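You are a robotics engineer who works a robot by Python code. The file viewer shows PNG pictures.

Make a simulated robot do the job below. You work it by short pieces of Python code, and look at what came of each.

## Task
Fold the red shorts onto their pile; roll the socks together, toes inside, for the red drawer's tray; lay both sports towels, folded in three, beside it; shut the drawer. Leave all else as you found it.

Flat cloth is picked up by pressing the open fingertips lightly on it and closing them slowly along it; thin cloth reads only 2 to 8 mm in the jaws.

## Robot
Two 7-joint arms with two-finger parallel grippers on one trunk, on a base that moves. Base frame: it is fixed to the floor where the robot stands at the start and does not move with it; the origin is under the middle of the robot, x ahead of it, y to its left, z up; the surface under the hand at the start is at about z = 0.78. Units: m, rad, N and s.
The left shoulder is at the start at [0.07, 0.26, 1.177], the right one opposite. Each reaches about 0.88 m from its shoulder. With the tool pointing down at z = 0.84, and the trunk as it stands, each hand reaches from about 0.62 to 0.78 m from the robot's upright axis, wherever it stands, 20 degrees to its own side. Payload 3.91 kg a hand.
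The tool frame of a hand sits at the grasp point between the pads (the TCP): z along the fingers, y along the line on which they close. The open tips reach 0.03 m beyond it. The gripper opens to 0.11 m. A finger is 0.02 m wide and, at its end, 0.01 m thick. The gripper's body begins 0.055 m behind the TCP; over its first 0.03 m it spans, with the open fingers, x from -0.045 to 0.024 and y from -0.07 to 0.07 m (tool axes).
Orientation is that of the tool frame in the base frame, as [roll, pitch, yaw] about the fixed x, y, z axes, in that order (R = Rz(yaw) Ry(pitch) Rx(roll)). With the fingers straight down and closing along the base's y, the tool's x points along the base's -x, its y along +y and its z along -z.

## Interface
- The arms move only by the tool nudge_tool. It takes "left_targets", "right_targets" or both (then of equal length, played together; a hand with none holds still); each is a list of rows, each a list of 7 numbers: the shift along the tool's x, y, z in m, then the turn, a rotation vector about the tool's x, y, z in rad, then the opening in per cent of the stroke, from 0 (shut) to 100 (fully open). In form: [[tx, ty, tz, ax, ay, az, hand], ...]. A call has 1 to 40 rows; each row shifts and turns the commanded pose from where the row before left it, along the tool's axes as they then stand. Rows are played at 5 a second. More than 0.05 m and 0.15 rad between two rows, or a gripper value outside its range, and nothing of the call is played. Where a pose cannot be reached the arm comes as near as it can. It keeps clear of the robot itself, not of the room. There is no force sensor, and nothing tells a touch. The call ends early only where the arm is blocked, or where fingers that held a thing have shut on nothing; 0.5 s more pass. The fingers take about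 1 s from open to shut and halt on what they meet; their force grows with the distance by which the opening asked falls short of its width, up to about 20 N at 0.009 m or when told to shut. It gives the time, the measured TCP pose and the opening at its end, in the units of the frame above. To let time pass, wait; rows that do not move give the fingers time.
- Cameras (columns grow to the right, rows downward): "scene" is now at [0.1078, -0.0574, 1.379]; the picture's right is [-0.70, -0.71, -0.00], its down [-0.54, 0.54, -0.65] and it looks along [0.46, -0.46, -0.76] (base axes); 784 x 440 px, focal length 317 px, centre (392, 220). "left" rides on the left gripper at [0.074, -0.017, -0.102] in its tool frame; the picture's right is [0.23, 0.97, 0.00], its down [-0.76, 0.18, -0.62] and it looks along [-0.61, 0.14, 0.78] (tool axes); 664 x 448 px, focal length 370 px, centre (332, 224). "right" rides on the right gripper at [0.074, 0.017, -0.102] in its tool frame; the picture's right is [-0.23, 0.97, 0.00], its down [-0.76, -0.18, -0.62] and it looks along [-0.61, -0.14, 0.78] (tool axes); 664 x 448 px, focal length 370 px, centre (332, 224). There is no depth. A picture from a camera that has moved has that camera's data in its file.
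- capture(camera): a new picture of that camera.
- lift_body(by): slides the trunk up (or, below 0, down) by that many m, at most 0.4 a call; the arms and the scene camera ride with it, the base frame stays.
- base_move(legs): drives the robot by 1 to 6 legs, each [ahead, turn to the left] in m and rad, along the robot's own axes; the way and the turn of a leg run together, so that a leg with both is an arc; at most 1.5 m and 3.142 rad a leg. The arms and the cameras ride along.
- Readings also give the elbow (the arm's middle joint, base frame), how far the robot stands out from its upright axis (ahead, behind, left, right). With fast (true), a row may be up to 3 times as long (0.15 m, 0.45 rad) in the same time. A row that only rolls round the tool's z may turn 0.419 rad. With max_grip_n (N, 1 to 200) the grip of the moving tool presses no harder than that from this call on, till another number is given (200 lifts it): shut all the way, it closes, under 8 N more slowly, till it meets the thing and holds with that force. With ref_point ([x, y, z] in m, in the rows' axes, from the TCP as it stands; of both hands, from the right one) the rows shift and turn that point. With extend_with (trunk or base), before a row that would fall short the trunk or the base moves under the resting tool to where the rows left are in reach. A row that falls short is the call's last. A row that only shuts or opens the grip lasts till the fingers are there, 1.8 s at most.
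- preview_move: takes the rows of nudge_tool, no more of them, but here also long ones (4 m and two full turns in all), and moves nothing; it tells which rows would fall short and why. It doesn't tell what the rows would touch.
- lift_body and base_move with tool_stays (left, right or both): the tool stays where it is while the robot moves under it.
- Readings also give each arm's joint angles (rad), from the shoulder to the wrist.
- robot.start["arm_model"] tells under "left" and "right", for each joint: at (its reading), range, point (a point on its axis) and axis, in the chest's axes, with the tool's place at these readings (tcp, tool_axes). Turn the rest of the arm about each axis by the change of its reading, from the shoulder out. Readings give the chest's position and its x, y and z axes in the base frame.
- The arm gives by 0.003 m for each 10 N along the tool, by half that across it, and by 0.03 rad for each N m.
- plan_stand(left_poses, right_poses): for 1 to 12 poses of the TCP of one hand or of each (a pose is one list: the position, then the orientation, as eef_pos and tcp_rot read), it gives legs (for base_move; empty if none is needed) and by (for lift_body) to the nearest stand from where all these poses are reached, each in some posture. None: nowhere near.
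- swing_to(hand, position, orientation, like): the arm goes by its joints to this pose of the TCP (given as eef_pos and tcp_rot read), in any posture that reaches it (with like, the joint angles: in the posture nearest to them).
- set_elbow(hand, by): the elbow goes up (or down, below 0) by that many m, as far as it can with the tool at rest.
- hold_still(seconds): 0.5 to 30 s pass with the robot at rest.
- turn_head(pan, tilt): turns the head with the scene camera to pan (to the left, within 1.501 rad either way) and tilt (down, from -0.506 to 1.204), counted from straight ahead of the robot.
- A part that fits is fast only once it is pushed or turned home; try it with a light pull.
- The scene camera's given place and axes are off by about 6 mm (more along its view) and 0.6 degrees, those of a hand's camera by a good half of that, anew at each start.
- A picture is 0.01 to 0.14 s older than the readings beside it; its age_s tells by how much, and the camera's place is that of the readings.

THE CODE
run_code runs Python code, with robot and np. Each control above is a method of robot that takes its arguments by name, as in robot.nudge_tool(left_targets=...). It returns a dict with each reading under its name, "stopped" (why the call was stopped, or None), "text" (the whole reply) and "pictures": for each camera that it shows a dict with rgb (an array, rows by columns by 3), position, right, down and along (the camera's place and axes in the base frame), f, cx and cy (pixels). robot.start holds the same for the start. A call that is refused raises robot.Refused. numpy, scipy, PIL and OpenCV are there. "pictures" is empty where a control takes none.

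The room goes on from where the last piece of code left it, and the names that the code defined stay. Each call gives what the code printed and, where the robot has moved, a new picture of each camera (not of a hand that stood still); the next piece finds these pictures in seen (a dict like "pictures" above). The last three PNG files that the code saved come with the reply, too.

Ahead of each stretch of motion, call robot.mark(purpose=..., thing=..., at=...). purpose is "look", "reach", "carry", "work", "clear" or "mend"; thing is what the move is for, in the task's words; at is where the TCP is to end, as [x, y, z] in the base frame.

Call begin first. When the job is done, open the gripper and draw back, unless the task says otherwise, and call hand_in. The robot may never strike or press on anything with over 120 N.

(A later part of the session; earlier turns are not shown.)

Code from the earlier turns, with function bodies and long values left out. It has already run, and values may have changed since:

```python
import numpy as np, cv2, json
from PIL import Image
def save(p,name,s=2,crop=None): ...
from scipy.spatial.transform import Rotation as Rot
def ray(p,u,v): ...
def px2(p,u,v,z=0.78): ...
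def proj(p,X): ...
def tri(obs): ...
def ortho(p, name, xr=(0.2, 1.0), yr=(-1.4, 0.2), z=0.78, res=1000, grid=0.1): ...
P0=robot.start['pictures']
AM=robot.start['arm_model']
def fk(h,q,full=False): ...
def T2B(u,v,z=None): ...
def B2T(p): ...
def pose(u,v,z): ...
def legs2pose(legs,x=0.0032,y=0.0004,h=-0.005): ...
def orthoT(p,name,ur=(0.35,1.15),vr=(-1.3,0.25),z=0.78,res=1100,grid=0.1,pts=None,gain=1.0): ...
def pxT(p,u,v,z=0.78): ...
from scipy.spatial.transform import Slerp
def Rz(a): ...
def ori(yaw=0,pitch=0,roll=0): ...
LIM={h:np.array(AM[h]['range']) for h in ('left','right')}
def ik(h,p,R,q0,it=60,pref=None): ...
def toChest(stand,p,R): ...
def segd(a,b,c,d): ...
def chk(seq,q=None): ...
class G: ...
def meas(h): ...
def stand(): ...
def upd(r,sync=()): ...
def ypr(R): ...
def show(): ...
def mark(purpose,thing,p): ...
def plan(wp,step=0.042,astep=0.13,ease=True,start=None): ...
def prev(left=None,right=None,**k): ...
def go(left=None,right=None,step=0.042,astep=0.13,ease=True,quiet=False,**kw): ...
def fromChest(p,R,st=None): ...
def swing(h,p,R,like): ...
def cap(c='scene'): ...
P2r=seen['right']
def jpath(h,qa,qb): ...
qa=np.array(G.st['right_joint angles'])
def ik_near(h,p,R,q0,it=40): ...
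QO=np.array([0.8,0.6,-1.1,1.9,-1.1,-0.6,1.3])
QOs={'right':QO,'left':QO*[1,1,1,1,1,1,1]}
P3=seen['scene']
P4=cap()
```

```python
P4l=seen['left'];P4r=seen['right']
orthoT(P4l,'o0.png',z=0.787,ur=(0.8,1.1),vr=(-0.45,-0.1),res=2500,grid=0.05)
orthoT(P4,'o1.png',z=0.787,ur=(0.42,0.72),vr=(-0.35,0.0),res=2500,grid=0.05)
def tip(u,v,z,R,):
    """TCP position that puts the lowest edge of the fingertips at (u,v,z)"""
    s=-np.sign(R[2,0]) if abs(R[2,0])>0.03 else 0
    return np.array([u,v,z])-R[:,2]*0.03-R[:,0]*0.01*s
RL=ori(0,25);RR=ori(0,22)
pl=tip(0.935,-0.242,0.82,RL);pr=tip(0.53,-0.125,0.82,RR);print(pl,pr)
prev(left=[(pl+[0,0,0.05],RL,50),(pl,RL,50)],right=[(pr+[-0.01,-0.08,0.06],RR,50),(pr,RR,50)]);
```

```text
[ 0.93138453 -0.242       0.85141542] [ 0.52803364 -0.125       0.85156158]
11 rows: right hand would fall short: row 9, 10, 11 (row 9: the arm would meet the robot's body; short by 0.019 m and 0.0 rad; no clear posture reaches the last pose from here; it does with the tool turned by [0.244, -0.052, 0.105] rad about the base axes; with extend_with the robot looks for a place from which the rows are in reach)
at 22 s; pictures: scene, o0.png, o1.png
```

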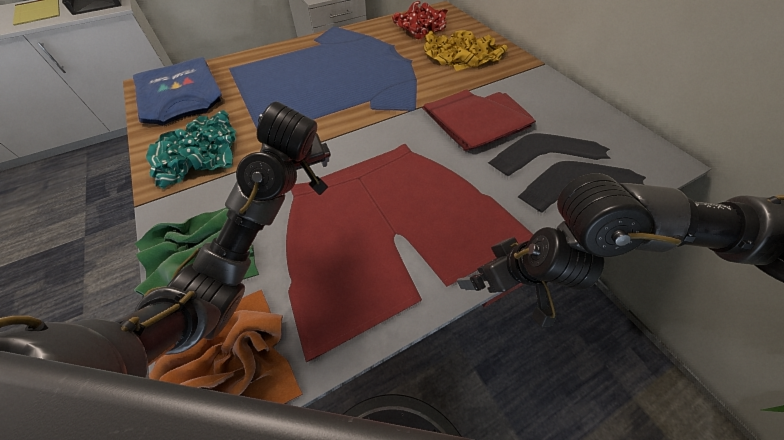

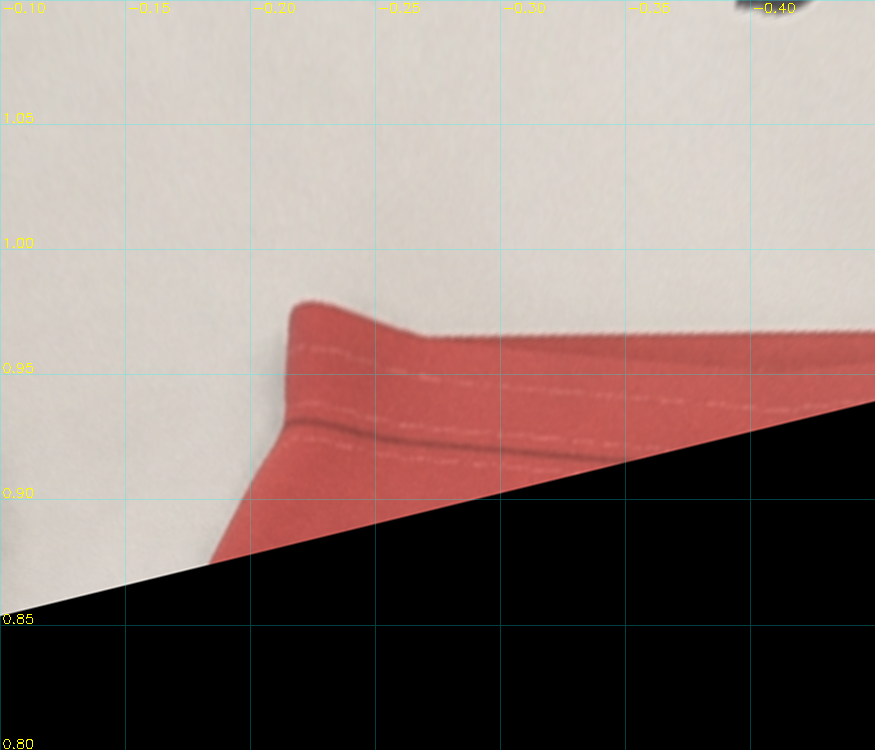

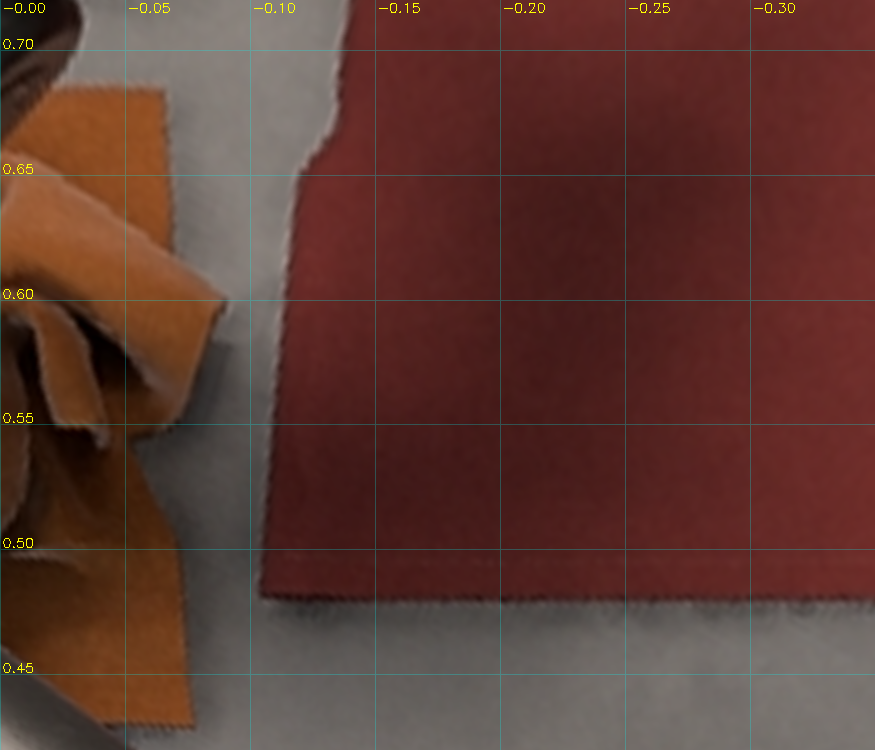

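```python
for yw,pt in [(0,35),(10,30),(15,30),(20,30),(15,38),(25,25),(30,30)]:
    RR=ori(yw,pt);pr=tip(0.525,-0.125,0.78,RR);print(yw,pt,end=' ')
    pl=tip(0.94,-0.235,0.78,RL)
    r=prev(left=[(pl+[0,0,0.07],RL,50),(pl,RL,50)],right=[(pr+[-0.01,-0.04,0.09],RR,50),(pr,RR,50)]);
```

```text
0 35 13 rows: right hand would fall short: row 4, 5, 6, 7, 8 (row 4: joint 5, 7 at its end (1 is at the shoulder); short by 0.022 m and 0.017 rad; the last pose is in reach with the trunk moved by -0.65 m; with extend_with the robot looks for a place from which the rows are in reach)
10 30 13 rows: right hand would fall short: row 11 (row 11: the arm would meet the robot's body; short by 0.021 m and 0.0 rad; the last pose is in reach with the trunk moved by -0.6 m; with extend_with the robot looks for a place from which the rows are in reach)
15 30 13 rows: every row is in reach
20 30 13 rows: every row is in reach
15 38 13 rows: every row is in reach
25 25 13 rows: every row is in reach
30 30 13 rows: every row is in reach
at 22 s; pictures: scene
```

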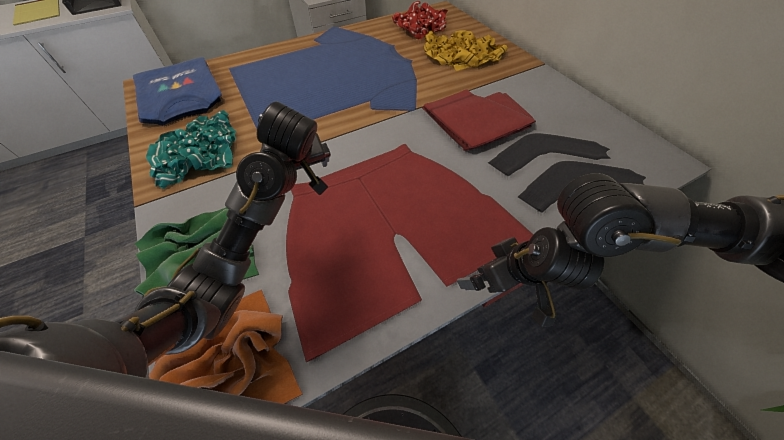

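```python
RL=ori(0,25);RR=ori(18,30)
pl=tip(0.938,-0.236,0.80,RL);pr=tip(0.525,-0.125,0.80,RR)
mark('reach','red shorts',pr)
go(left=[(pl+[-0.01,0,0.06],RL,55),(pl,RL,50)],right=[(pr+[-0.01,-0.04,0.07],RR,55),(pr,RR,50)])
```

```text
t 25.0 stand [  0.168  -0.124 -37.344   1.296]
  left [ 0.9338 -0.2358  0.8321] [-0.2 25.1 -0. ] open 0.0561 dev [-0.6  0.2  0.7] q [ 0.6   0.21 -0.18  1.08  0.03 -1.32  0.7 ] elb [ 0.61 -0.04  1.01]
  right [ 0.5182 -0.1256  0.8309] [18.2 30.1 -0.5] open 0.0546 dev [-0.8  1.4 -0.1] q [ 0.93 -0.33 -1.86  1.54 -0.98 -0.98  2.16] elb [ 0.37 -0.42  1.08]
at 25 s; pictures: scene, right, left
```

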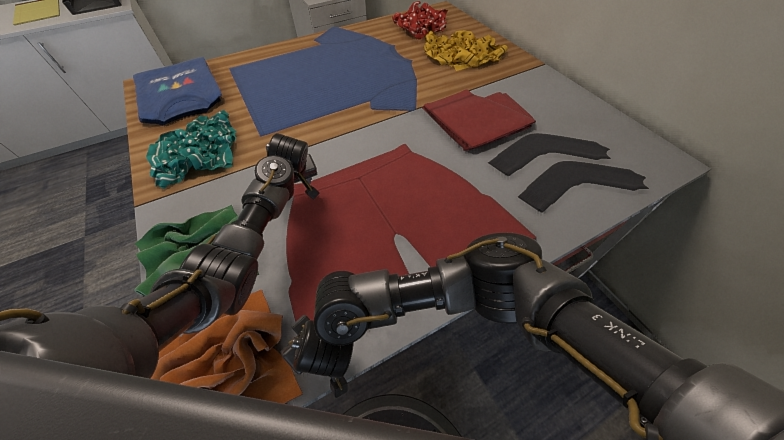

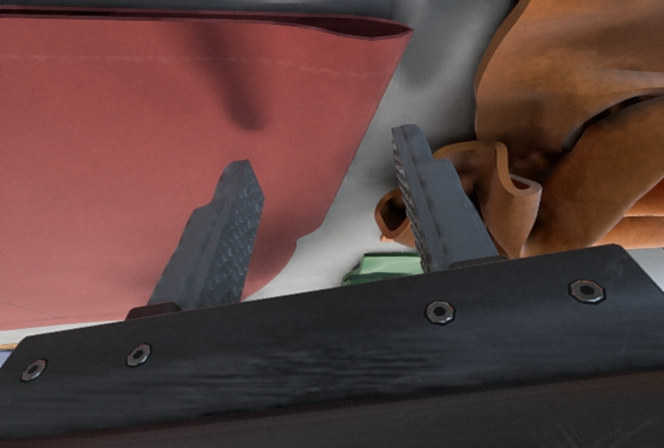

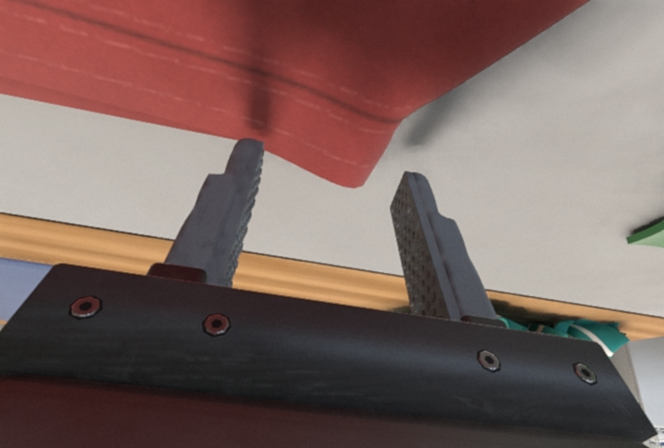

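```python
P5l=seen['left'];P5r=seen['right']
def tips_px(h,p):
    pos=np.array(G.st[h+'_eef_pos']);R=Rot.from_euler('xyz',G.st[h+'_tcp_rot']).as_matrix();o=G.st[h+'_opening']/2
    return [proj(p,pos+R@np.array([x,s*o,0.03]))[0] for s in (-1,1) for x in (0.01,-0.01)]
for h,p in (('left',P5l),('right',P5r)):
    im=cv2.resize(p['rgb'],None,fx=3,fy=3,interpolation=cv2.INTER_CUBIC)
    for t in tips_px(h,p): cv2.circle(im,(int(t[0]*3),int(t[1]*3)),4,(0,255,0),-1)
    Image.fromarray(im[0:800,500:1500]).save(h+'.png')
X,e=tri([(P5r,412,30),(P0['right'],656,105),(P2r,585,66)]);print(B2T(X).round(4),e)
X,e=tri([(P5l,403,119),(P4l,369,49)]);print(B2T(X).round(4),e)
X,e=tri([(P5l,361,186),(P4l,354,87)]);print(B2T(X).round(4),e)
```

```text
[ 0.4809 -0.0997  0.7886] [array([-0.3,  0.3]), array([ 0. , -0.5]), array([0.2, 0.4])]
[ 0.9214 -0.2154  0.7943] [array([ 0.6, -0.8]), array([-0.2,  0.4])]
[ 0.9613 -0.2195  0.8002] [array([ 1.3, -0.5]), array([-0.6,  0.3])]
at 25 s; pictures: left.png, right.png
```

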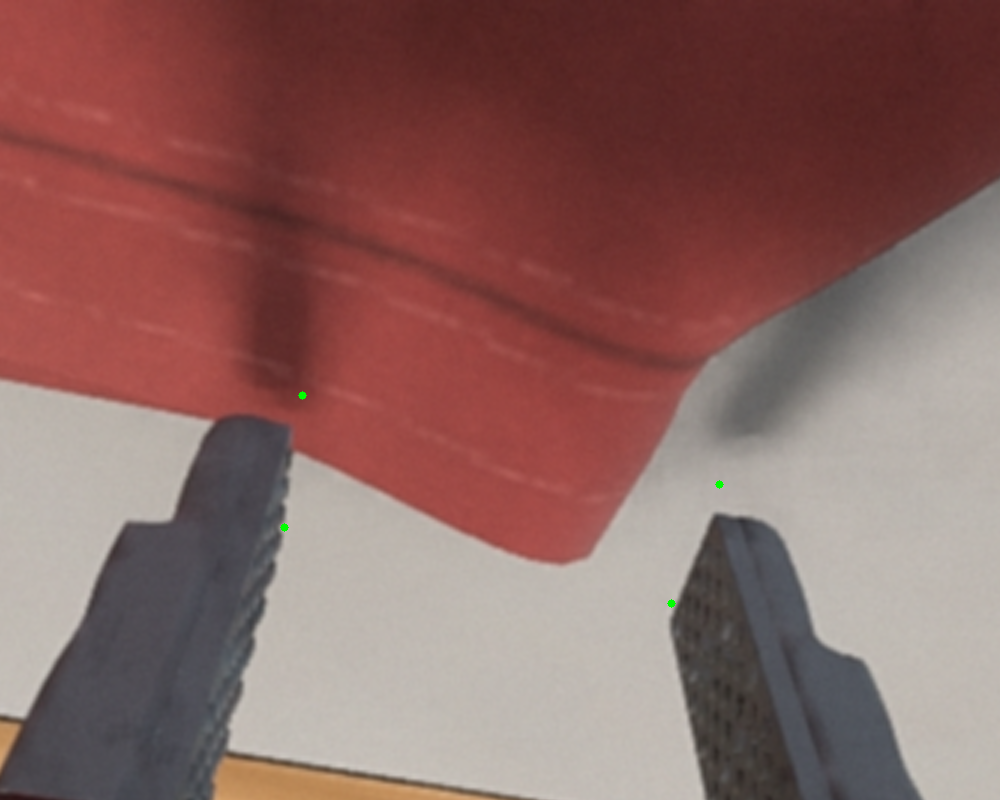

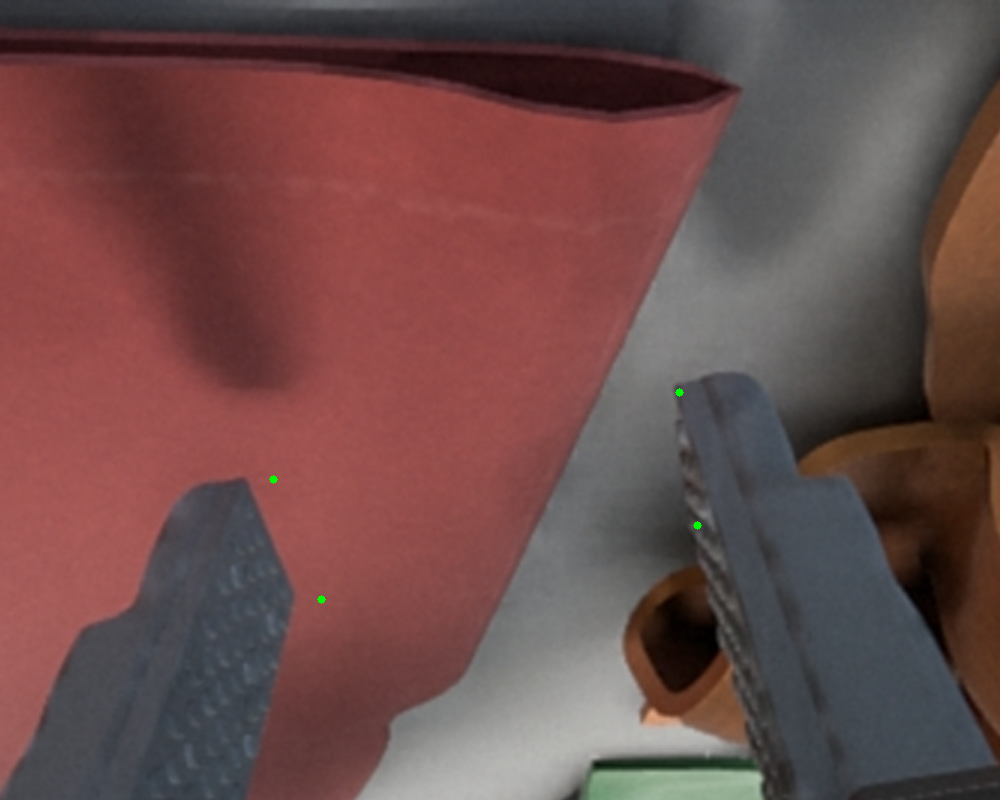

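```python
def tipz(h):
    p,R=meas(h);o=G.st[h+'_opening']/2
    return [min((p+R@np.array([x,s*(o+0.003),0.03]))[2] for x in (-.01,.01)) for s in (-1,1)]
def dev(h): return ((meas(h)[0]-G.cmd[h][0])*1000).round(1)
mark('reach','red shorts',tip(0.525,-0.122,0.78,RR))
for z in (0.784,0.781):
    go(left=[(tip(0.934,-0.236,z,RL),RL)],right=[(tip(0.525,-0.123,z,RR),RR)],step=0.008,quiet=True)
    print(z,[(dev(h),np.round(tipz(h),4),ypr(meas(h)[1])) for h in ('left','right')])
```

```text
0.784 [(array([-1.1,  0.3,  1.3]), array([0.7853, 0.7853]), array([-0.2, 25.1, -0. ])), (array([-1.2,  0.9,  0.2]), array([0.7844, 0.7841]), array([18.2, 30.1, -0.3]))]
0.781 [(array([-0.8,  0.4,  2.2]), array([0.7832, 0.7832]), array([-0.2, 25.2, -0. ])), (array([-1.2,  1.2,  1. ]), array([0.7823, 0.7818]), array([18.3, 30.2, -0.5]))]
at 27 s; pictures: scene, right, left
```

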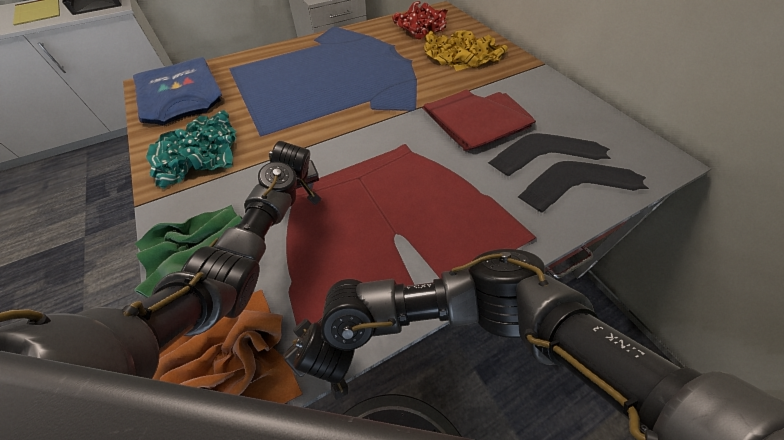

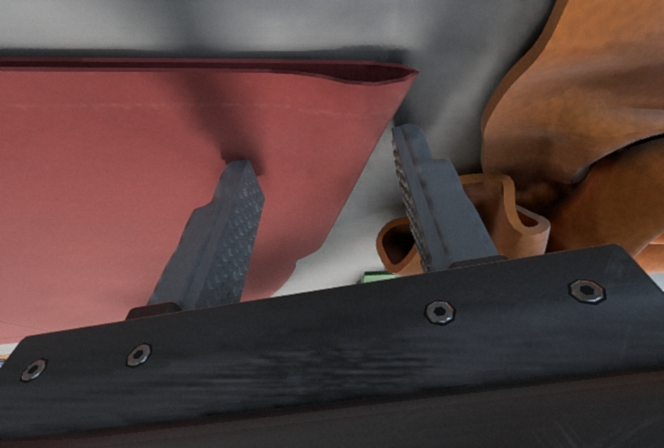

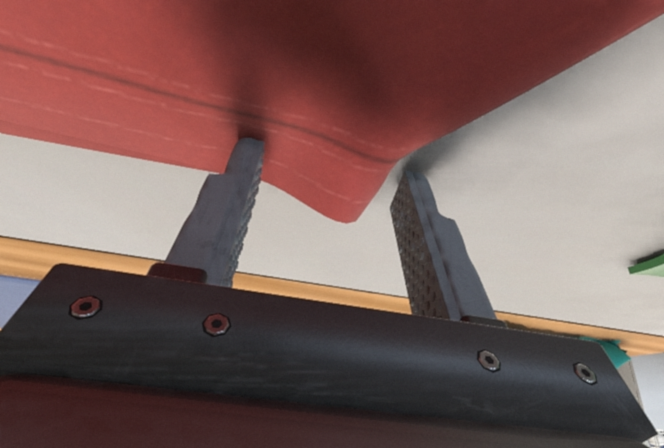

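```python
def close(hands,n=7,dz=0.0,to=0.0,**kw):
    rows={}
    for h in hands:
        p,R=G.cmd[h];d=R.T@np.array([0,0,dz])/n
        rows[h+'_targets']=[[*map(float,d),0,0,0,float(G.op[h]+(to-G.op[h])*(i+1)/n)] for i in range(n)]+[[0,0,0,0,0,0,float(to)]]
    r=upd(robot.nudge_tool(**rows,**kw))
    for h in hands: G.cmd[h]=(G.cmd[h][0]+[0,0,dz],G.cmd[h][1]);G.op[h]=to
    print('closed',[(h,G.st[h+'_opening'],dev(h)) for h in hands]);return r
def up(h,d): return G.cmd[h][0]+np.array(d,float)
mark('work','red shorts',up('right',[0,-0.02,0.05]))
close(['left','right'],dz=-0.0005)
A=cap('left');B=cap('right');Image.fromarray(np.hstack([A['rgb'],B['rgb']])).save('a.png')
go(left=[(up('left',[0,-0.012,0.04]),)],right=[(up('right',[0,-0.015,0.05]),)],step=0.02)
```

```text
closed [('left', 0.009, array([-1.2,  0.6,  3. ])), ('right', 0.0042, array([-0.2,  0.3,  1.9]))]
t 36.0 stand [  0.168  -0.124 -37.344   1.297]
  left [ 0.9299 -0.2473  0.8525] [-0.1 24.9 -0.2] open 0.0054 dev [-0.5  0.7  0.6] q [ 0.62  0.2  -0.19  1.12  0.04 -1.38  0.69] elb [ 0.61 -0.05  1.01]
  right [ 0.5189 -0.1401  0.8616] [18.1 29.9 -0.1] open 0.0042 dev [-0.1 -0.2  0.1] q [ 0.88 -0.28 -1.67  1.62 -1.19 -1.05  2.18] elb [ 0.36 -0.43  1.07]
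at 36 s; pictures: scene, right, left, a.png
```

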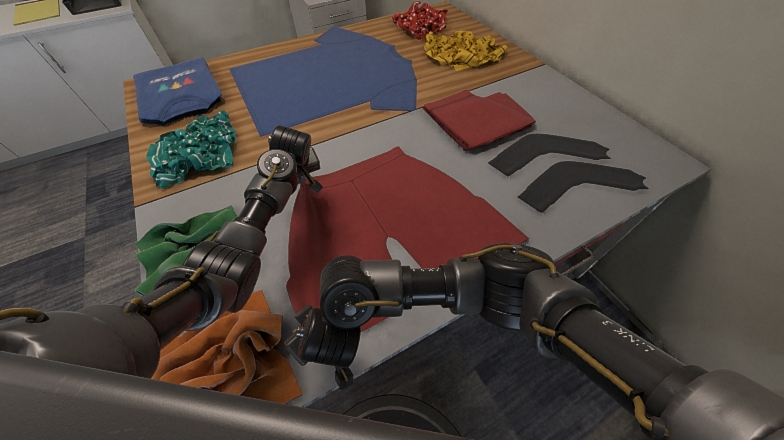

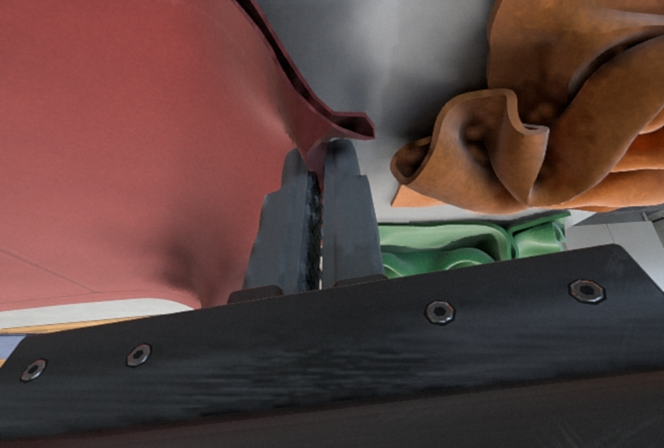

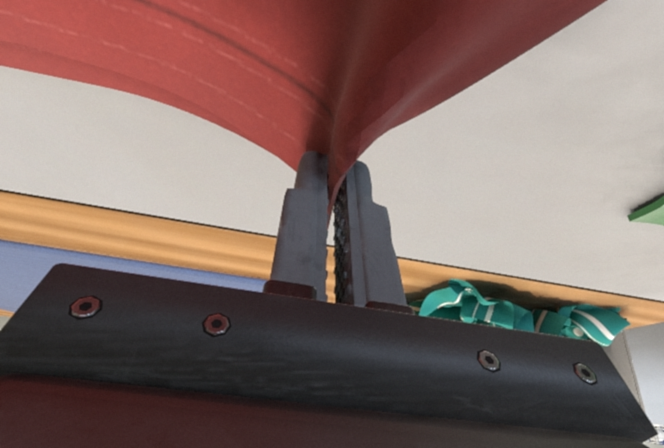

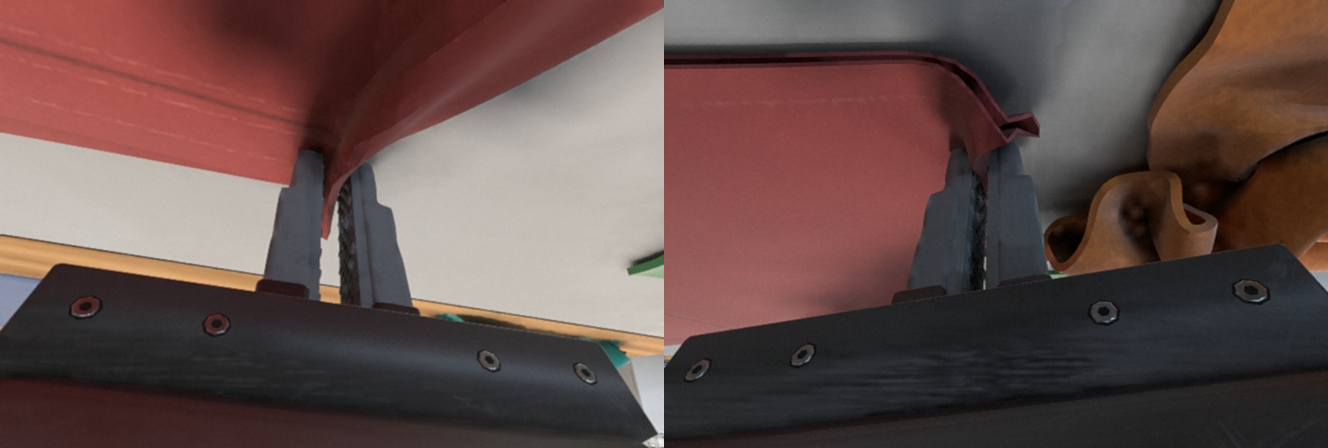

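```python
P6=cap();orthoT(P6,'o0.png',z=0.787,ur=(0.4,1.1),vr=(-0.9,0.0),res=1500,grid=0.05)
```

```text
at 36 s; pictures: o0.png
```

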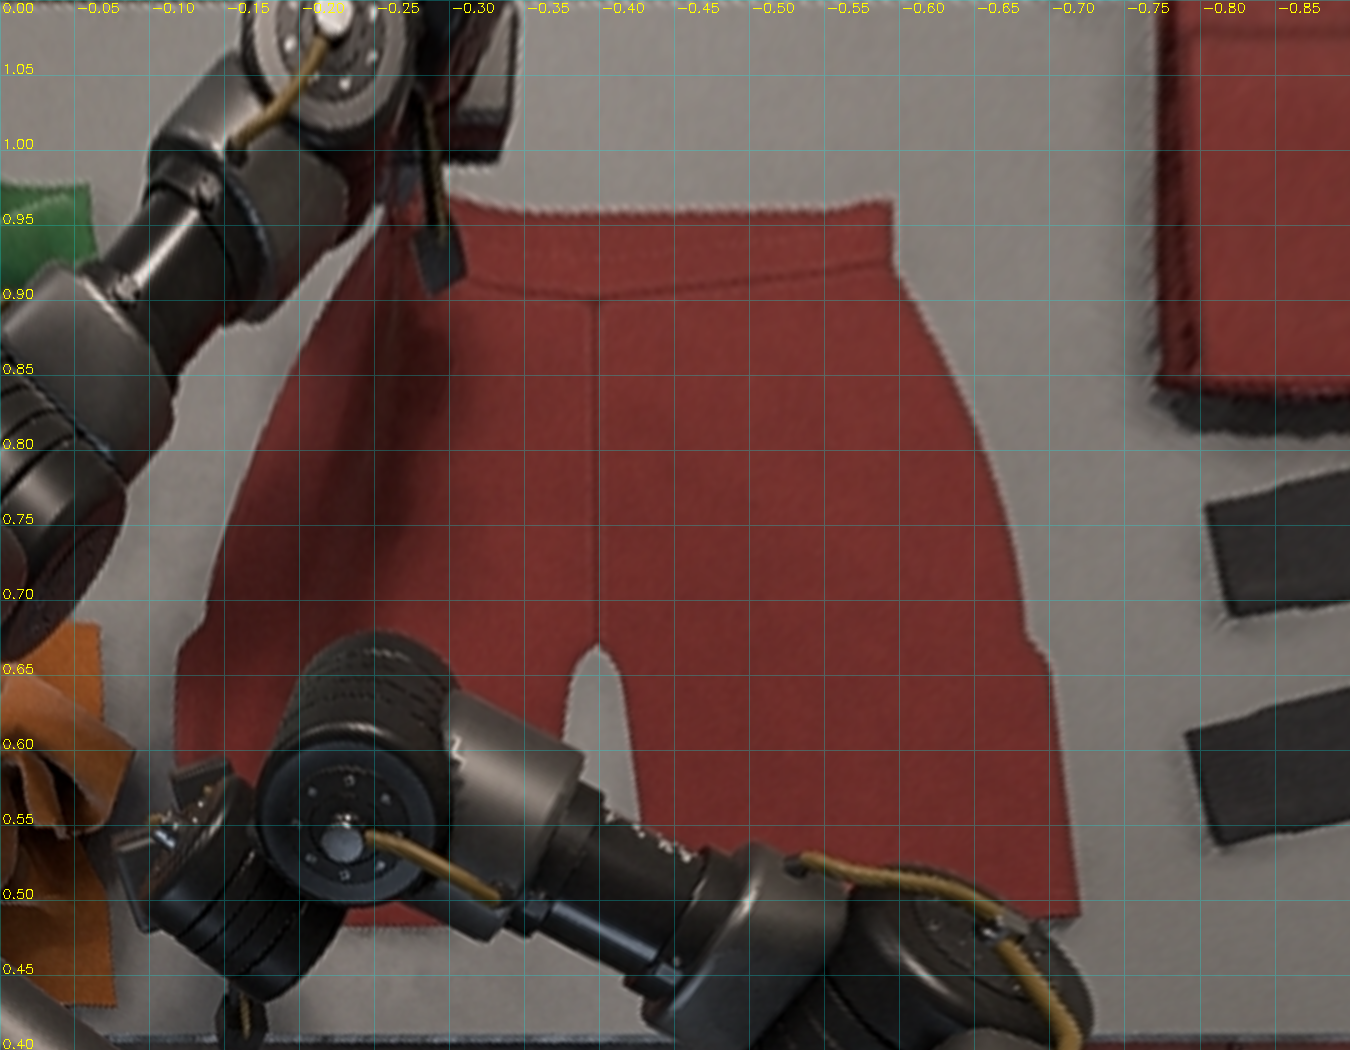

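```python
def arcL(ph,R): a=np.radians(ph);return tip(0.934,-0.394+0.155*np.cos(a),0.785+0.13*np.sin(a),R)
def arcR(ph,R): a=np.radians(ph);return tip(0.525,-0.394+0.268*np.cos(a),0.785+0.22*np.sin(a),R)
for RLm,RRm in [(ori(0,25,-10),ori(0,25,0)),(ori(0,25,-20),ori(0,20,0)),(ori(-10,30,-20),ori(-5,15,0))]:
    S1=Slerp([15,95],Rot.from_matrix([RL,RLm]));S2=Slerp([15,95],Rot.from_matrix([RR,RRm]))
    L=[(arcL(p,S1(p).as_matrix()),S1(p).as_matrix()) for p in (35,55,75,95)];Rr=[(arcR(p,S2(p).as_matrix()),S2(p).as_matrix()) for p in (35,55,75,95)]
    prev(left=L,right=Rr,step=0.032)
```

```text
13 rows: every row is in reach
13 rows: every row is in reach
13 rows: every row is in reach
at 36 s; pictures: scene
```

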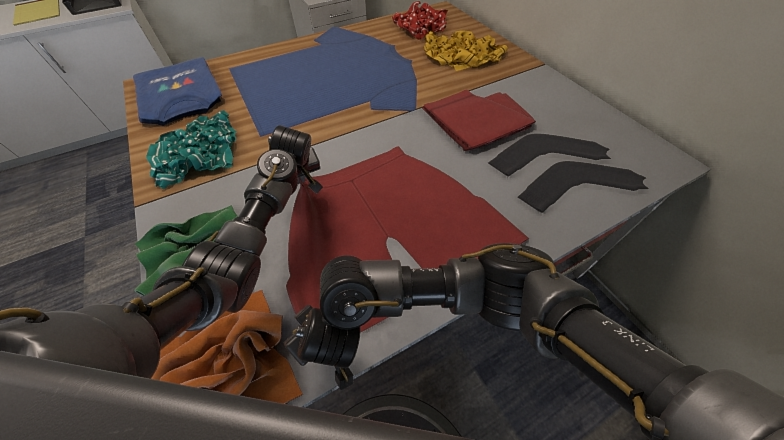

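```python
RLm,RRm=ori(0,25,-5),ori(0,22,0)
S1=Slerp([15,100],Rot.from_matrix([RL,RLm]));S2=Slerp([15,100],Rot.from_matrix([RR,RRm]))
phs=(35,57,79,100)
L=[(arcL(p,S1(p).as_matrix()),S1(p).as_matrix()) for p in phs];Rr=[(arcR(p,S2(p).as_matrix()),S2(p).as_matrix()) for p in phs]
r=prev(left=L,right=Rr,step=0.032)
if 'every row' in r['text']:
    mark('work','red shorts',Rr[-1][0]);go(left=L,right=Rr,step=0.032)
```

```text
13 rows: every row is in reach
t 39.5 stand [  0.168  -0.124 -37.344   1.296]
  left [ 0.9294 -0.4172  0.9454] [ 0.1 24.9 -5. ] open 0.0054 dev [-1.1  1.1  1.1] q [ 1.01 -0.02 -0.31  0.66  0.09 -1.3   0.78] elb [ 0.63 -0.18  1.12]
  right [ 0.5223 -0.4392  1.0341] [ 0.1 22.1  0. ] open 0.0042 dev [-0.8  1.4  0.9] q [ 1.71  0.23 -1.8   2.06 -1.18 -0.33  2.71] elb [ 0.33 -0.64  1.34]
at 40 s; pictures: scene, right, left
```

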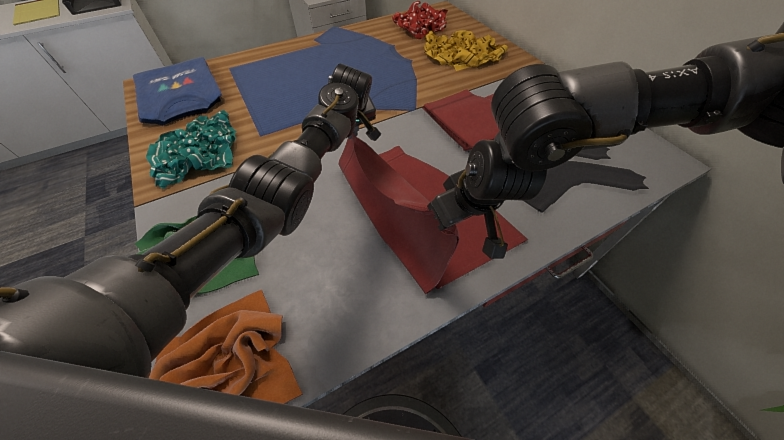

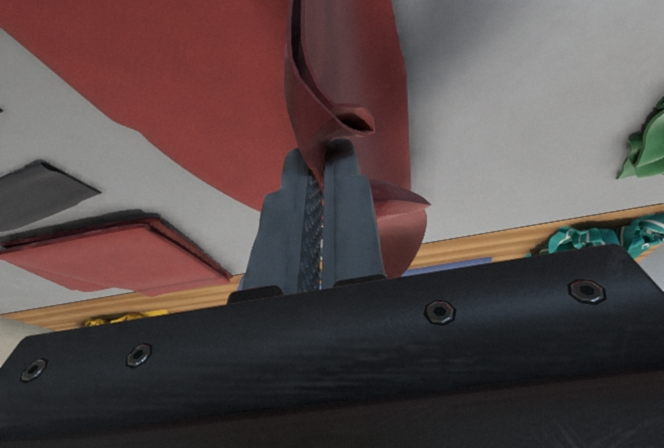

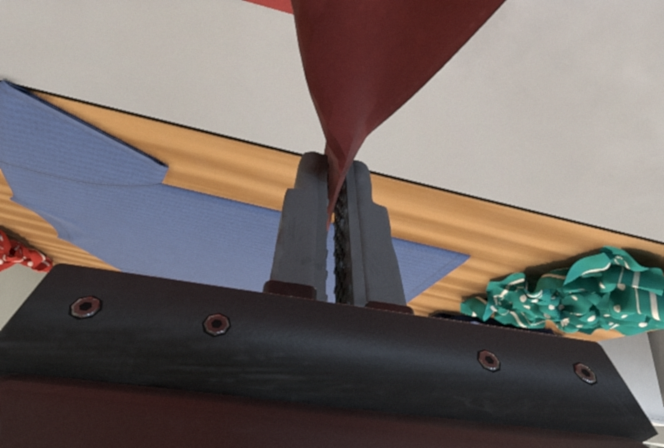

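```python
RL2=ori(0,28,-8);RR2=ori(0,20,12)
L=[(arcL(108,RL2),RL2)];Rr=[(arcR(124,RR2),RR2)]
r=prev(left=L,right=Rr,step=0.032)
if 'every row' in r['text']:
    mark('work','red shorts',Rr[-1][0]);go(left=L,right=Rr,step=0.032,quiet=True)
    r=upd(robot.base_move(legs=[[0.21,float(np.radians(-8))]],tool_stays='both'));print(r['text'][:200]);show()
    upd(r,('left','right'))
```

```text
5 rows: every row is in reach
time: 46.9
left_eef_pos: [0.82, -0.606, 0.9401]
left_tcp_rot: [-2.998, 0.487, 2.944]
left_opening: 0.0054
left_joint angles: [0.342, 0.34, -0.374, 1.944, 0.26, -1.812, 0.857]
left_elbow: [0.694, -0.29
t 46.9 stand [  0.319  -0.256 -45.136   1.295]
  left [ 0.9228 -0.4336  0.9401] [-0.  27.9 -8.2] open 0.0054 dev [-6.   4.1  0.5] q [ 0.34  0.34 -0.37  1.94  0.26 -1.81  0.86] elb [ 0.74 -0.15  0.96]
  right [ 0.519  -0.5454  0.999 ] [-0.3 20.2 11.8] open 0.0042 dev [-5.3  4.7  0.6] q [ 1.58  0.35 -1.83  2.42 -1.06 -0.44  2.7 ] elb [ 0.37 -0.82  1.29]
at 47 s; pictures: scene, right, left
```

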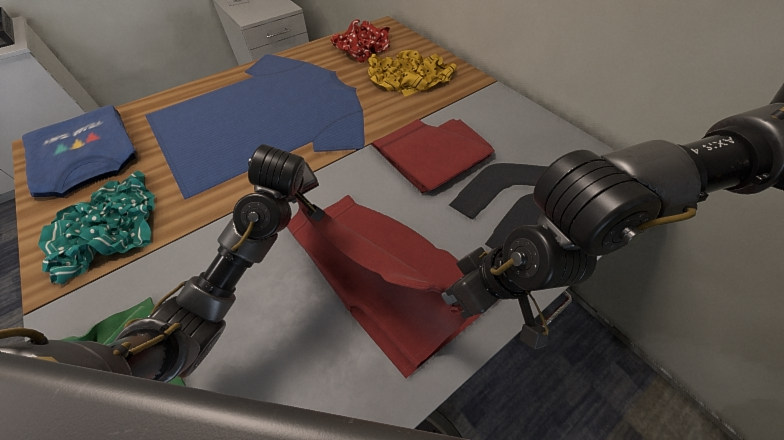

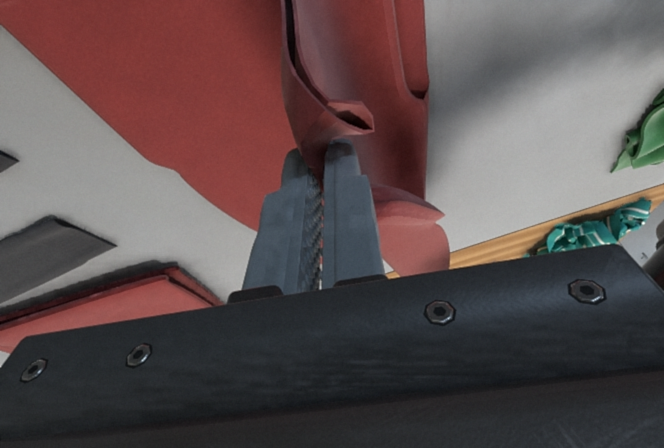

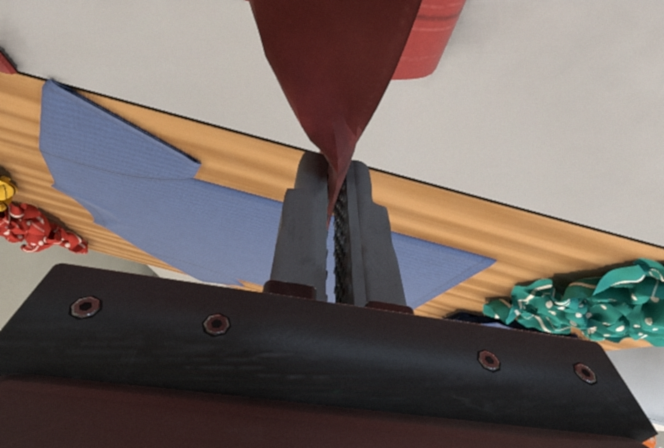

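```python
show()
P7=cap();orthoT(P7,'o0.png',z=0.787,ur=(0.4,1.15),vr=(-1.15,-0.2),res=1400,grid=0.05)
for RLe,RRe in [(ori(0,28,20),ori(0,15,35)),(ori(0,32,12),ori(0,15,30)),(ori(-10,32,20),ori(0,20,25))]:
    eL=tip(0.932,-0.535,0.805,RLe);eR=tip(0.525,-0.652,0.805,RRe)
    SL=Slerp([0,1],Rot.from_matrix([G.cmd['left'][1],RLe]));SR=Slerp([0,1],Rot.from_matrix([G.cmd['right'][1],RRe]))
    L=[(arcL(138,SL(.5).as_matrix()),SL(.5).as_matrix()),(eL,RLe)];Rr=[(arcR(150,SR(.5).as_matrix()),SR(.5).as_matrix()),(eR,RRe)]
    prev(left=L,right=Rr,step=0.032)
```

```text
t 46.9 stand [  0.319  -0.256 -45.136   1.295]
  left [ 0.9228 -0.4336  0.9401] [-0.  27.9 -8.2] open 0.0054 dev [0. 0. 0.] q [ 0.34  0.34 -0.37  1.94  0.26 -1.81  0.86] elb [ 0.74 -0.15  0.96]
  right [ 0.519  -0.5454  0.999 ] [-0.3 20.2 11.8] open 0.0042 dev [0. 0. 0.] q [ 1.58  0.35 -1.83  2.42 -1.06 -0.44  2.7 ] elb [ 0.37 -0.82  1.29]
8 rows: every row is in reach
8 rows: every row is in reach
8 rows: every row is in reach
at 47 s; pictures: scene, o0.png
```

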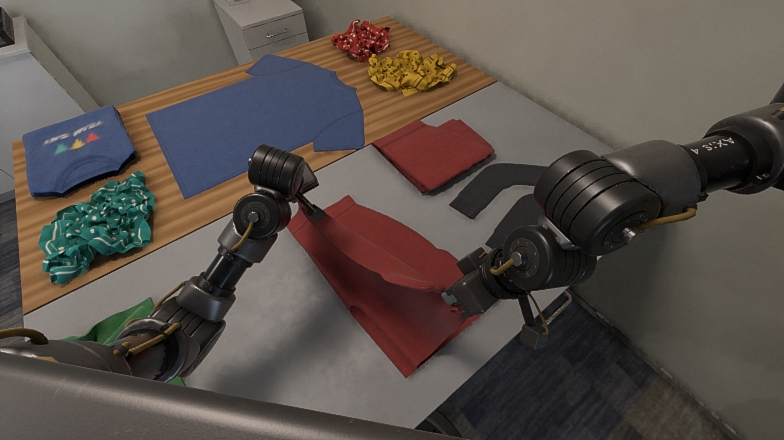

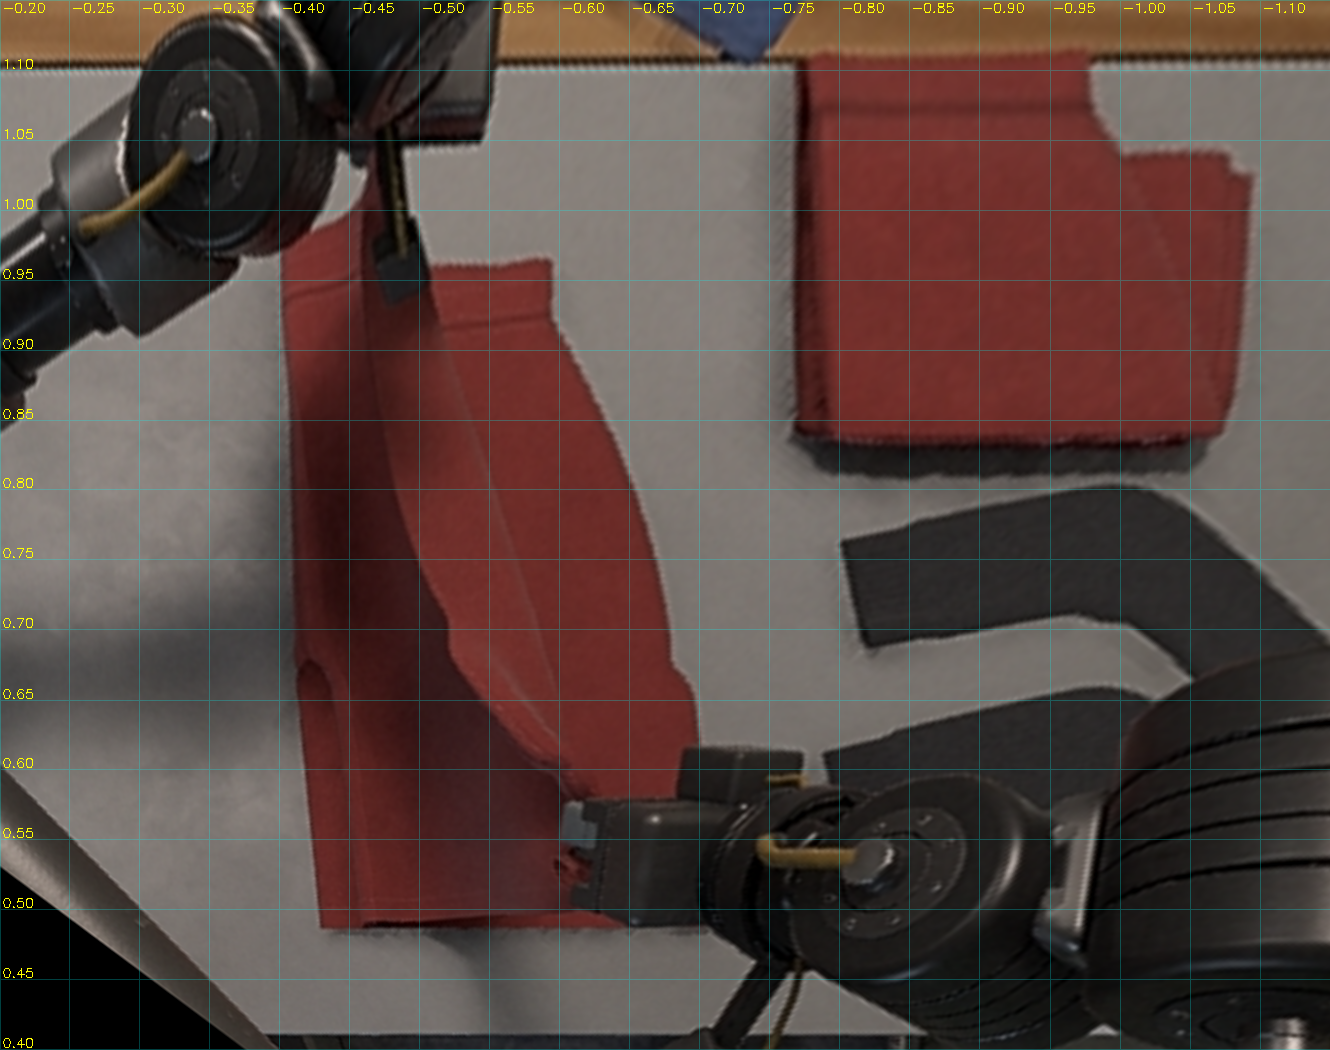

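```python
RLe,RRe=ori(0,28,22),ori(0,15,38)
eL=tip(0.932,-0.535,0.808,RLe);eR=tip(0.525,-0.652,0.808,RRe)
SL=Slerp([0,1],Rot.from_matrix([G.cmd['left'][1],RLe]));SR=Slerp([0,1],Rot.from_matrix([G.cmd['right'][1],RRe]))
L=[(arcL(138,SL(.5).as_matrix()),SL(.5).as_matrix()),(eL,RLe)];Rr=[(arcR(150,SR(.5).as_matrix()),SR(.5).as_matrix()),(eR,RRe)]
r=prev(left=L,right=Rr,step=0.032)
if 'every row' in r['text']:
    mark('work','red shorts',eR);go(left=L,right=Rr,step=0.032)
    P8=cap();orthoT(P8,'o0.png',z=0.792,ur=(0.4,1.15),vr=(-0.9,-0.25),res=1400,grid=0.05)
```

```text
8 rows: every row is in reach
t 49.5 stand [  0.319  -0.256 -45.136   1.294]
  left [ 0.9274 -0.5459  0.8373] [-0. 28. 22.] open 0.0054 dev [-0.3  0.4  0. ] q [ 0.78  0.06 -0.82  0.89  0.18 -1.77  1.24] elb [ 0.75 -0.33  1.04]
  right [ 0.5292 -0.6697  0.8334] [-0.  15.1 37.9] open 0.0042 dev [ 0.6  0.8 -0. ] q [ 1.22  0.58 -1.88  1.53 -0.74  0.36  1.63] elb [ 0.27 -0.84  1.17]
at 50 s; pictures: scene, right, left, o0.png
```

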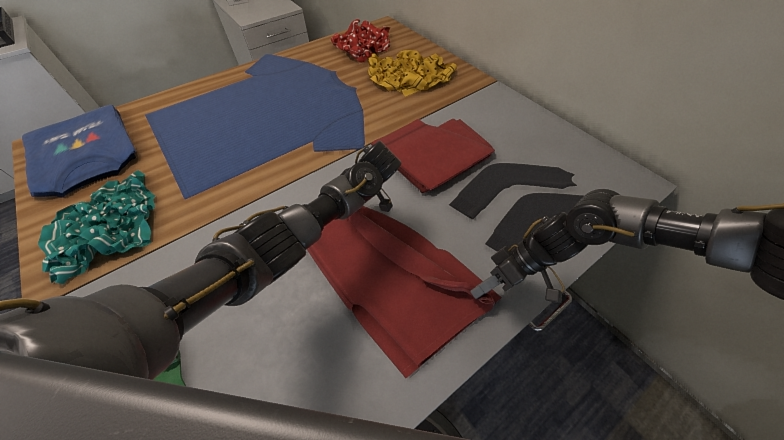

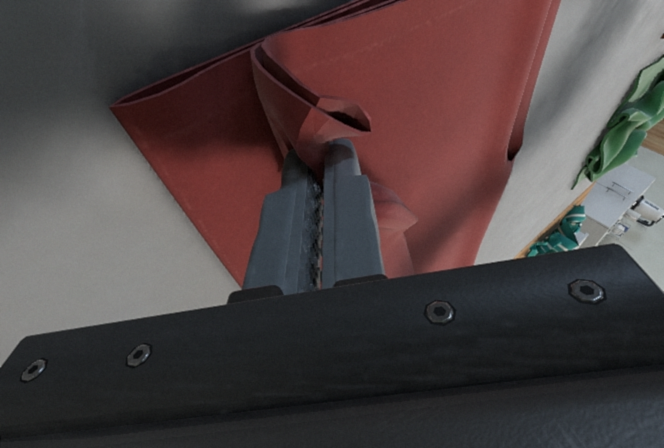

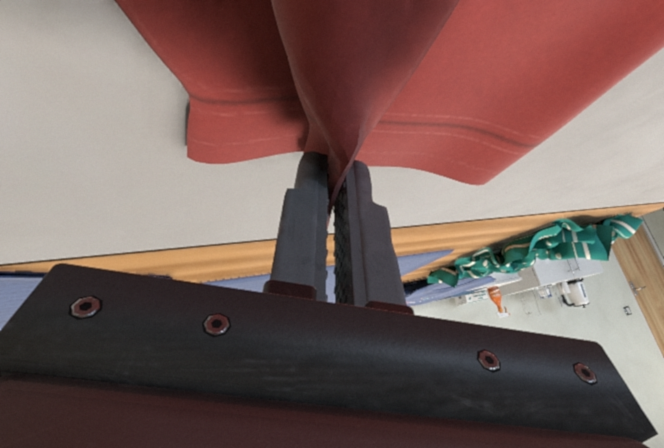

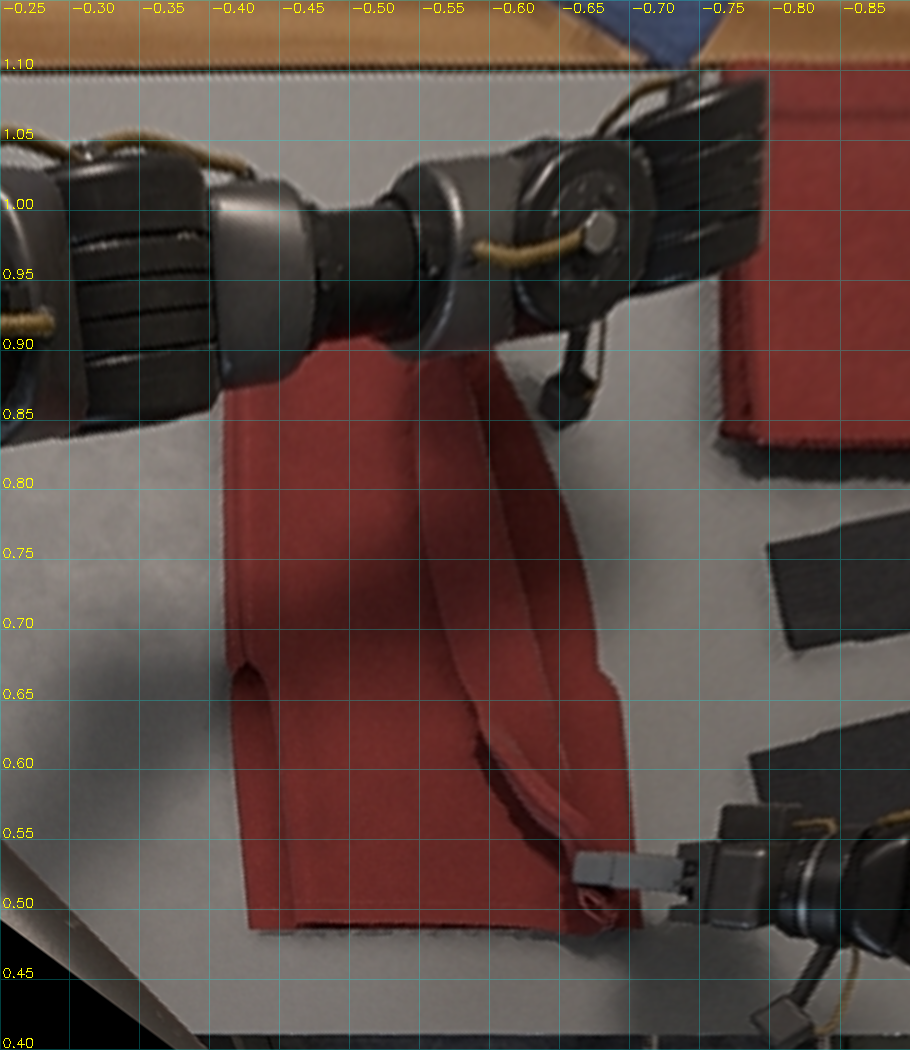

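```python
RLe,RRe=ori(0,28,25),ori(0,15,50)
L=[(tip(0.932,-0.478,0.855,RLe),RLe),(tip(0.932,-0.515,0.805,RLe),RLe)]
Rr=[(tip(0.525,-0.575,0.90,RRe),RRe),(tip(0.525,-0.632,0.812,RRe),RRe)]
r=prev(left=L,right=Rr,step=0.03)
if 'every row' in r['text']:
    mark('work','red shorts',Rr[-1][0]);go(left=L,right=Rr,step=0.03)
    P8=cap();orthoT(P8,'o0.png',z=0.792,ur=(0.4,1.15),vr=(-0.9,-0.25),res=1400,grid=0.05)
```

```text
9 rows: every row is in reach
t 52.3 stand [  0.319  -0.256 -45.136   1.295]
  left [ 0.9282 -0.5283  0.8328] [-0.  27.8 24.5] open 0.0054 dev [ 0.1 -0.6 -0.9] q [ 0.76  0.09 -0.81  0.92  0.12 -1.8   1.29] elb [ 0.75 -0.32  1.04]
  right [ 0.5303 -0.6538  0.8336] [-0.  15.1 50.2] open 0.0042 dev [0.6 1.2 0.4] q [ 1.18  0.52 -1.89  1.38 -0.74  0.63  1.55] elb [ 0.28 -0.83  1.15]
at 52 s; pictures: scene, right, left, o0.png
```

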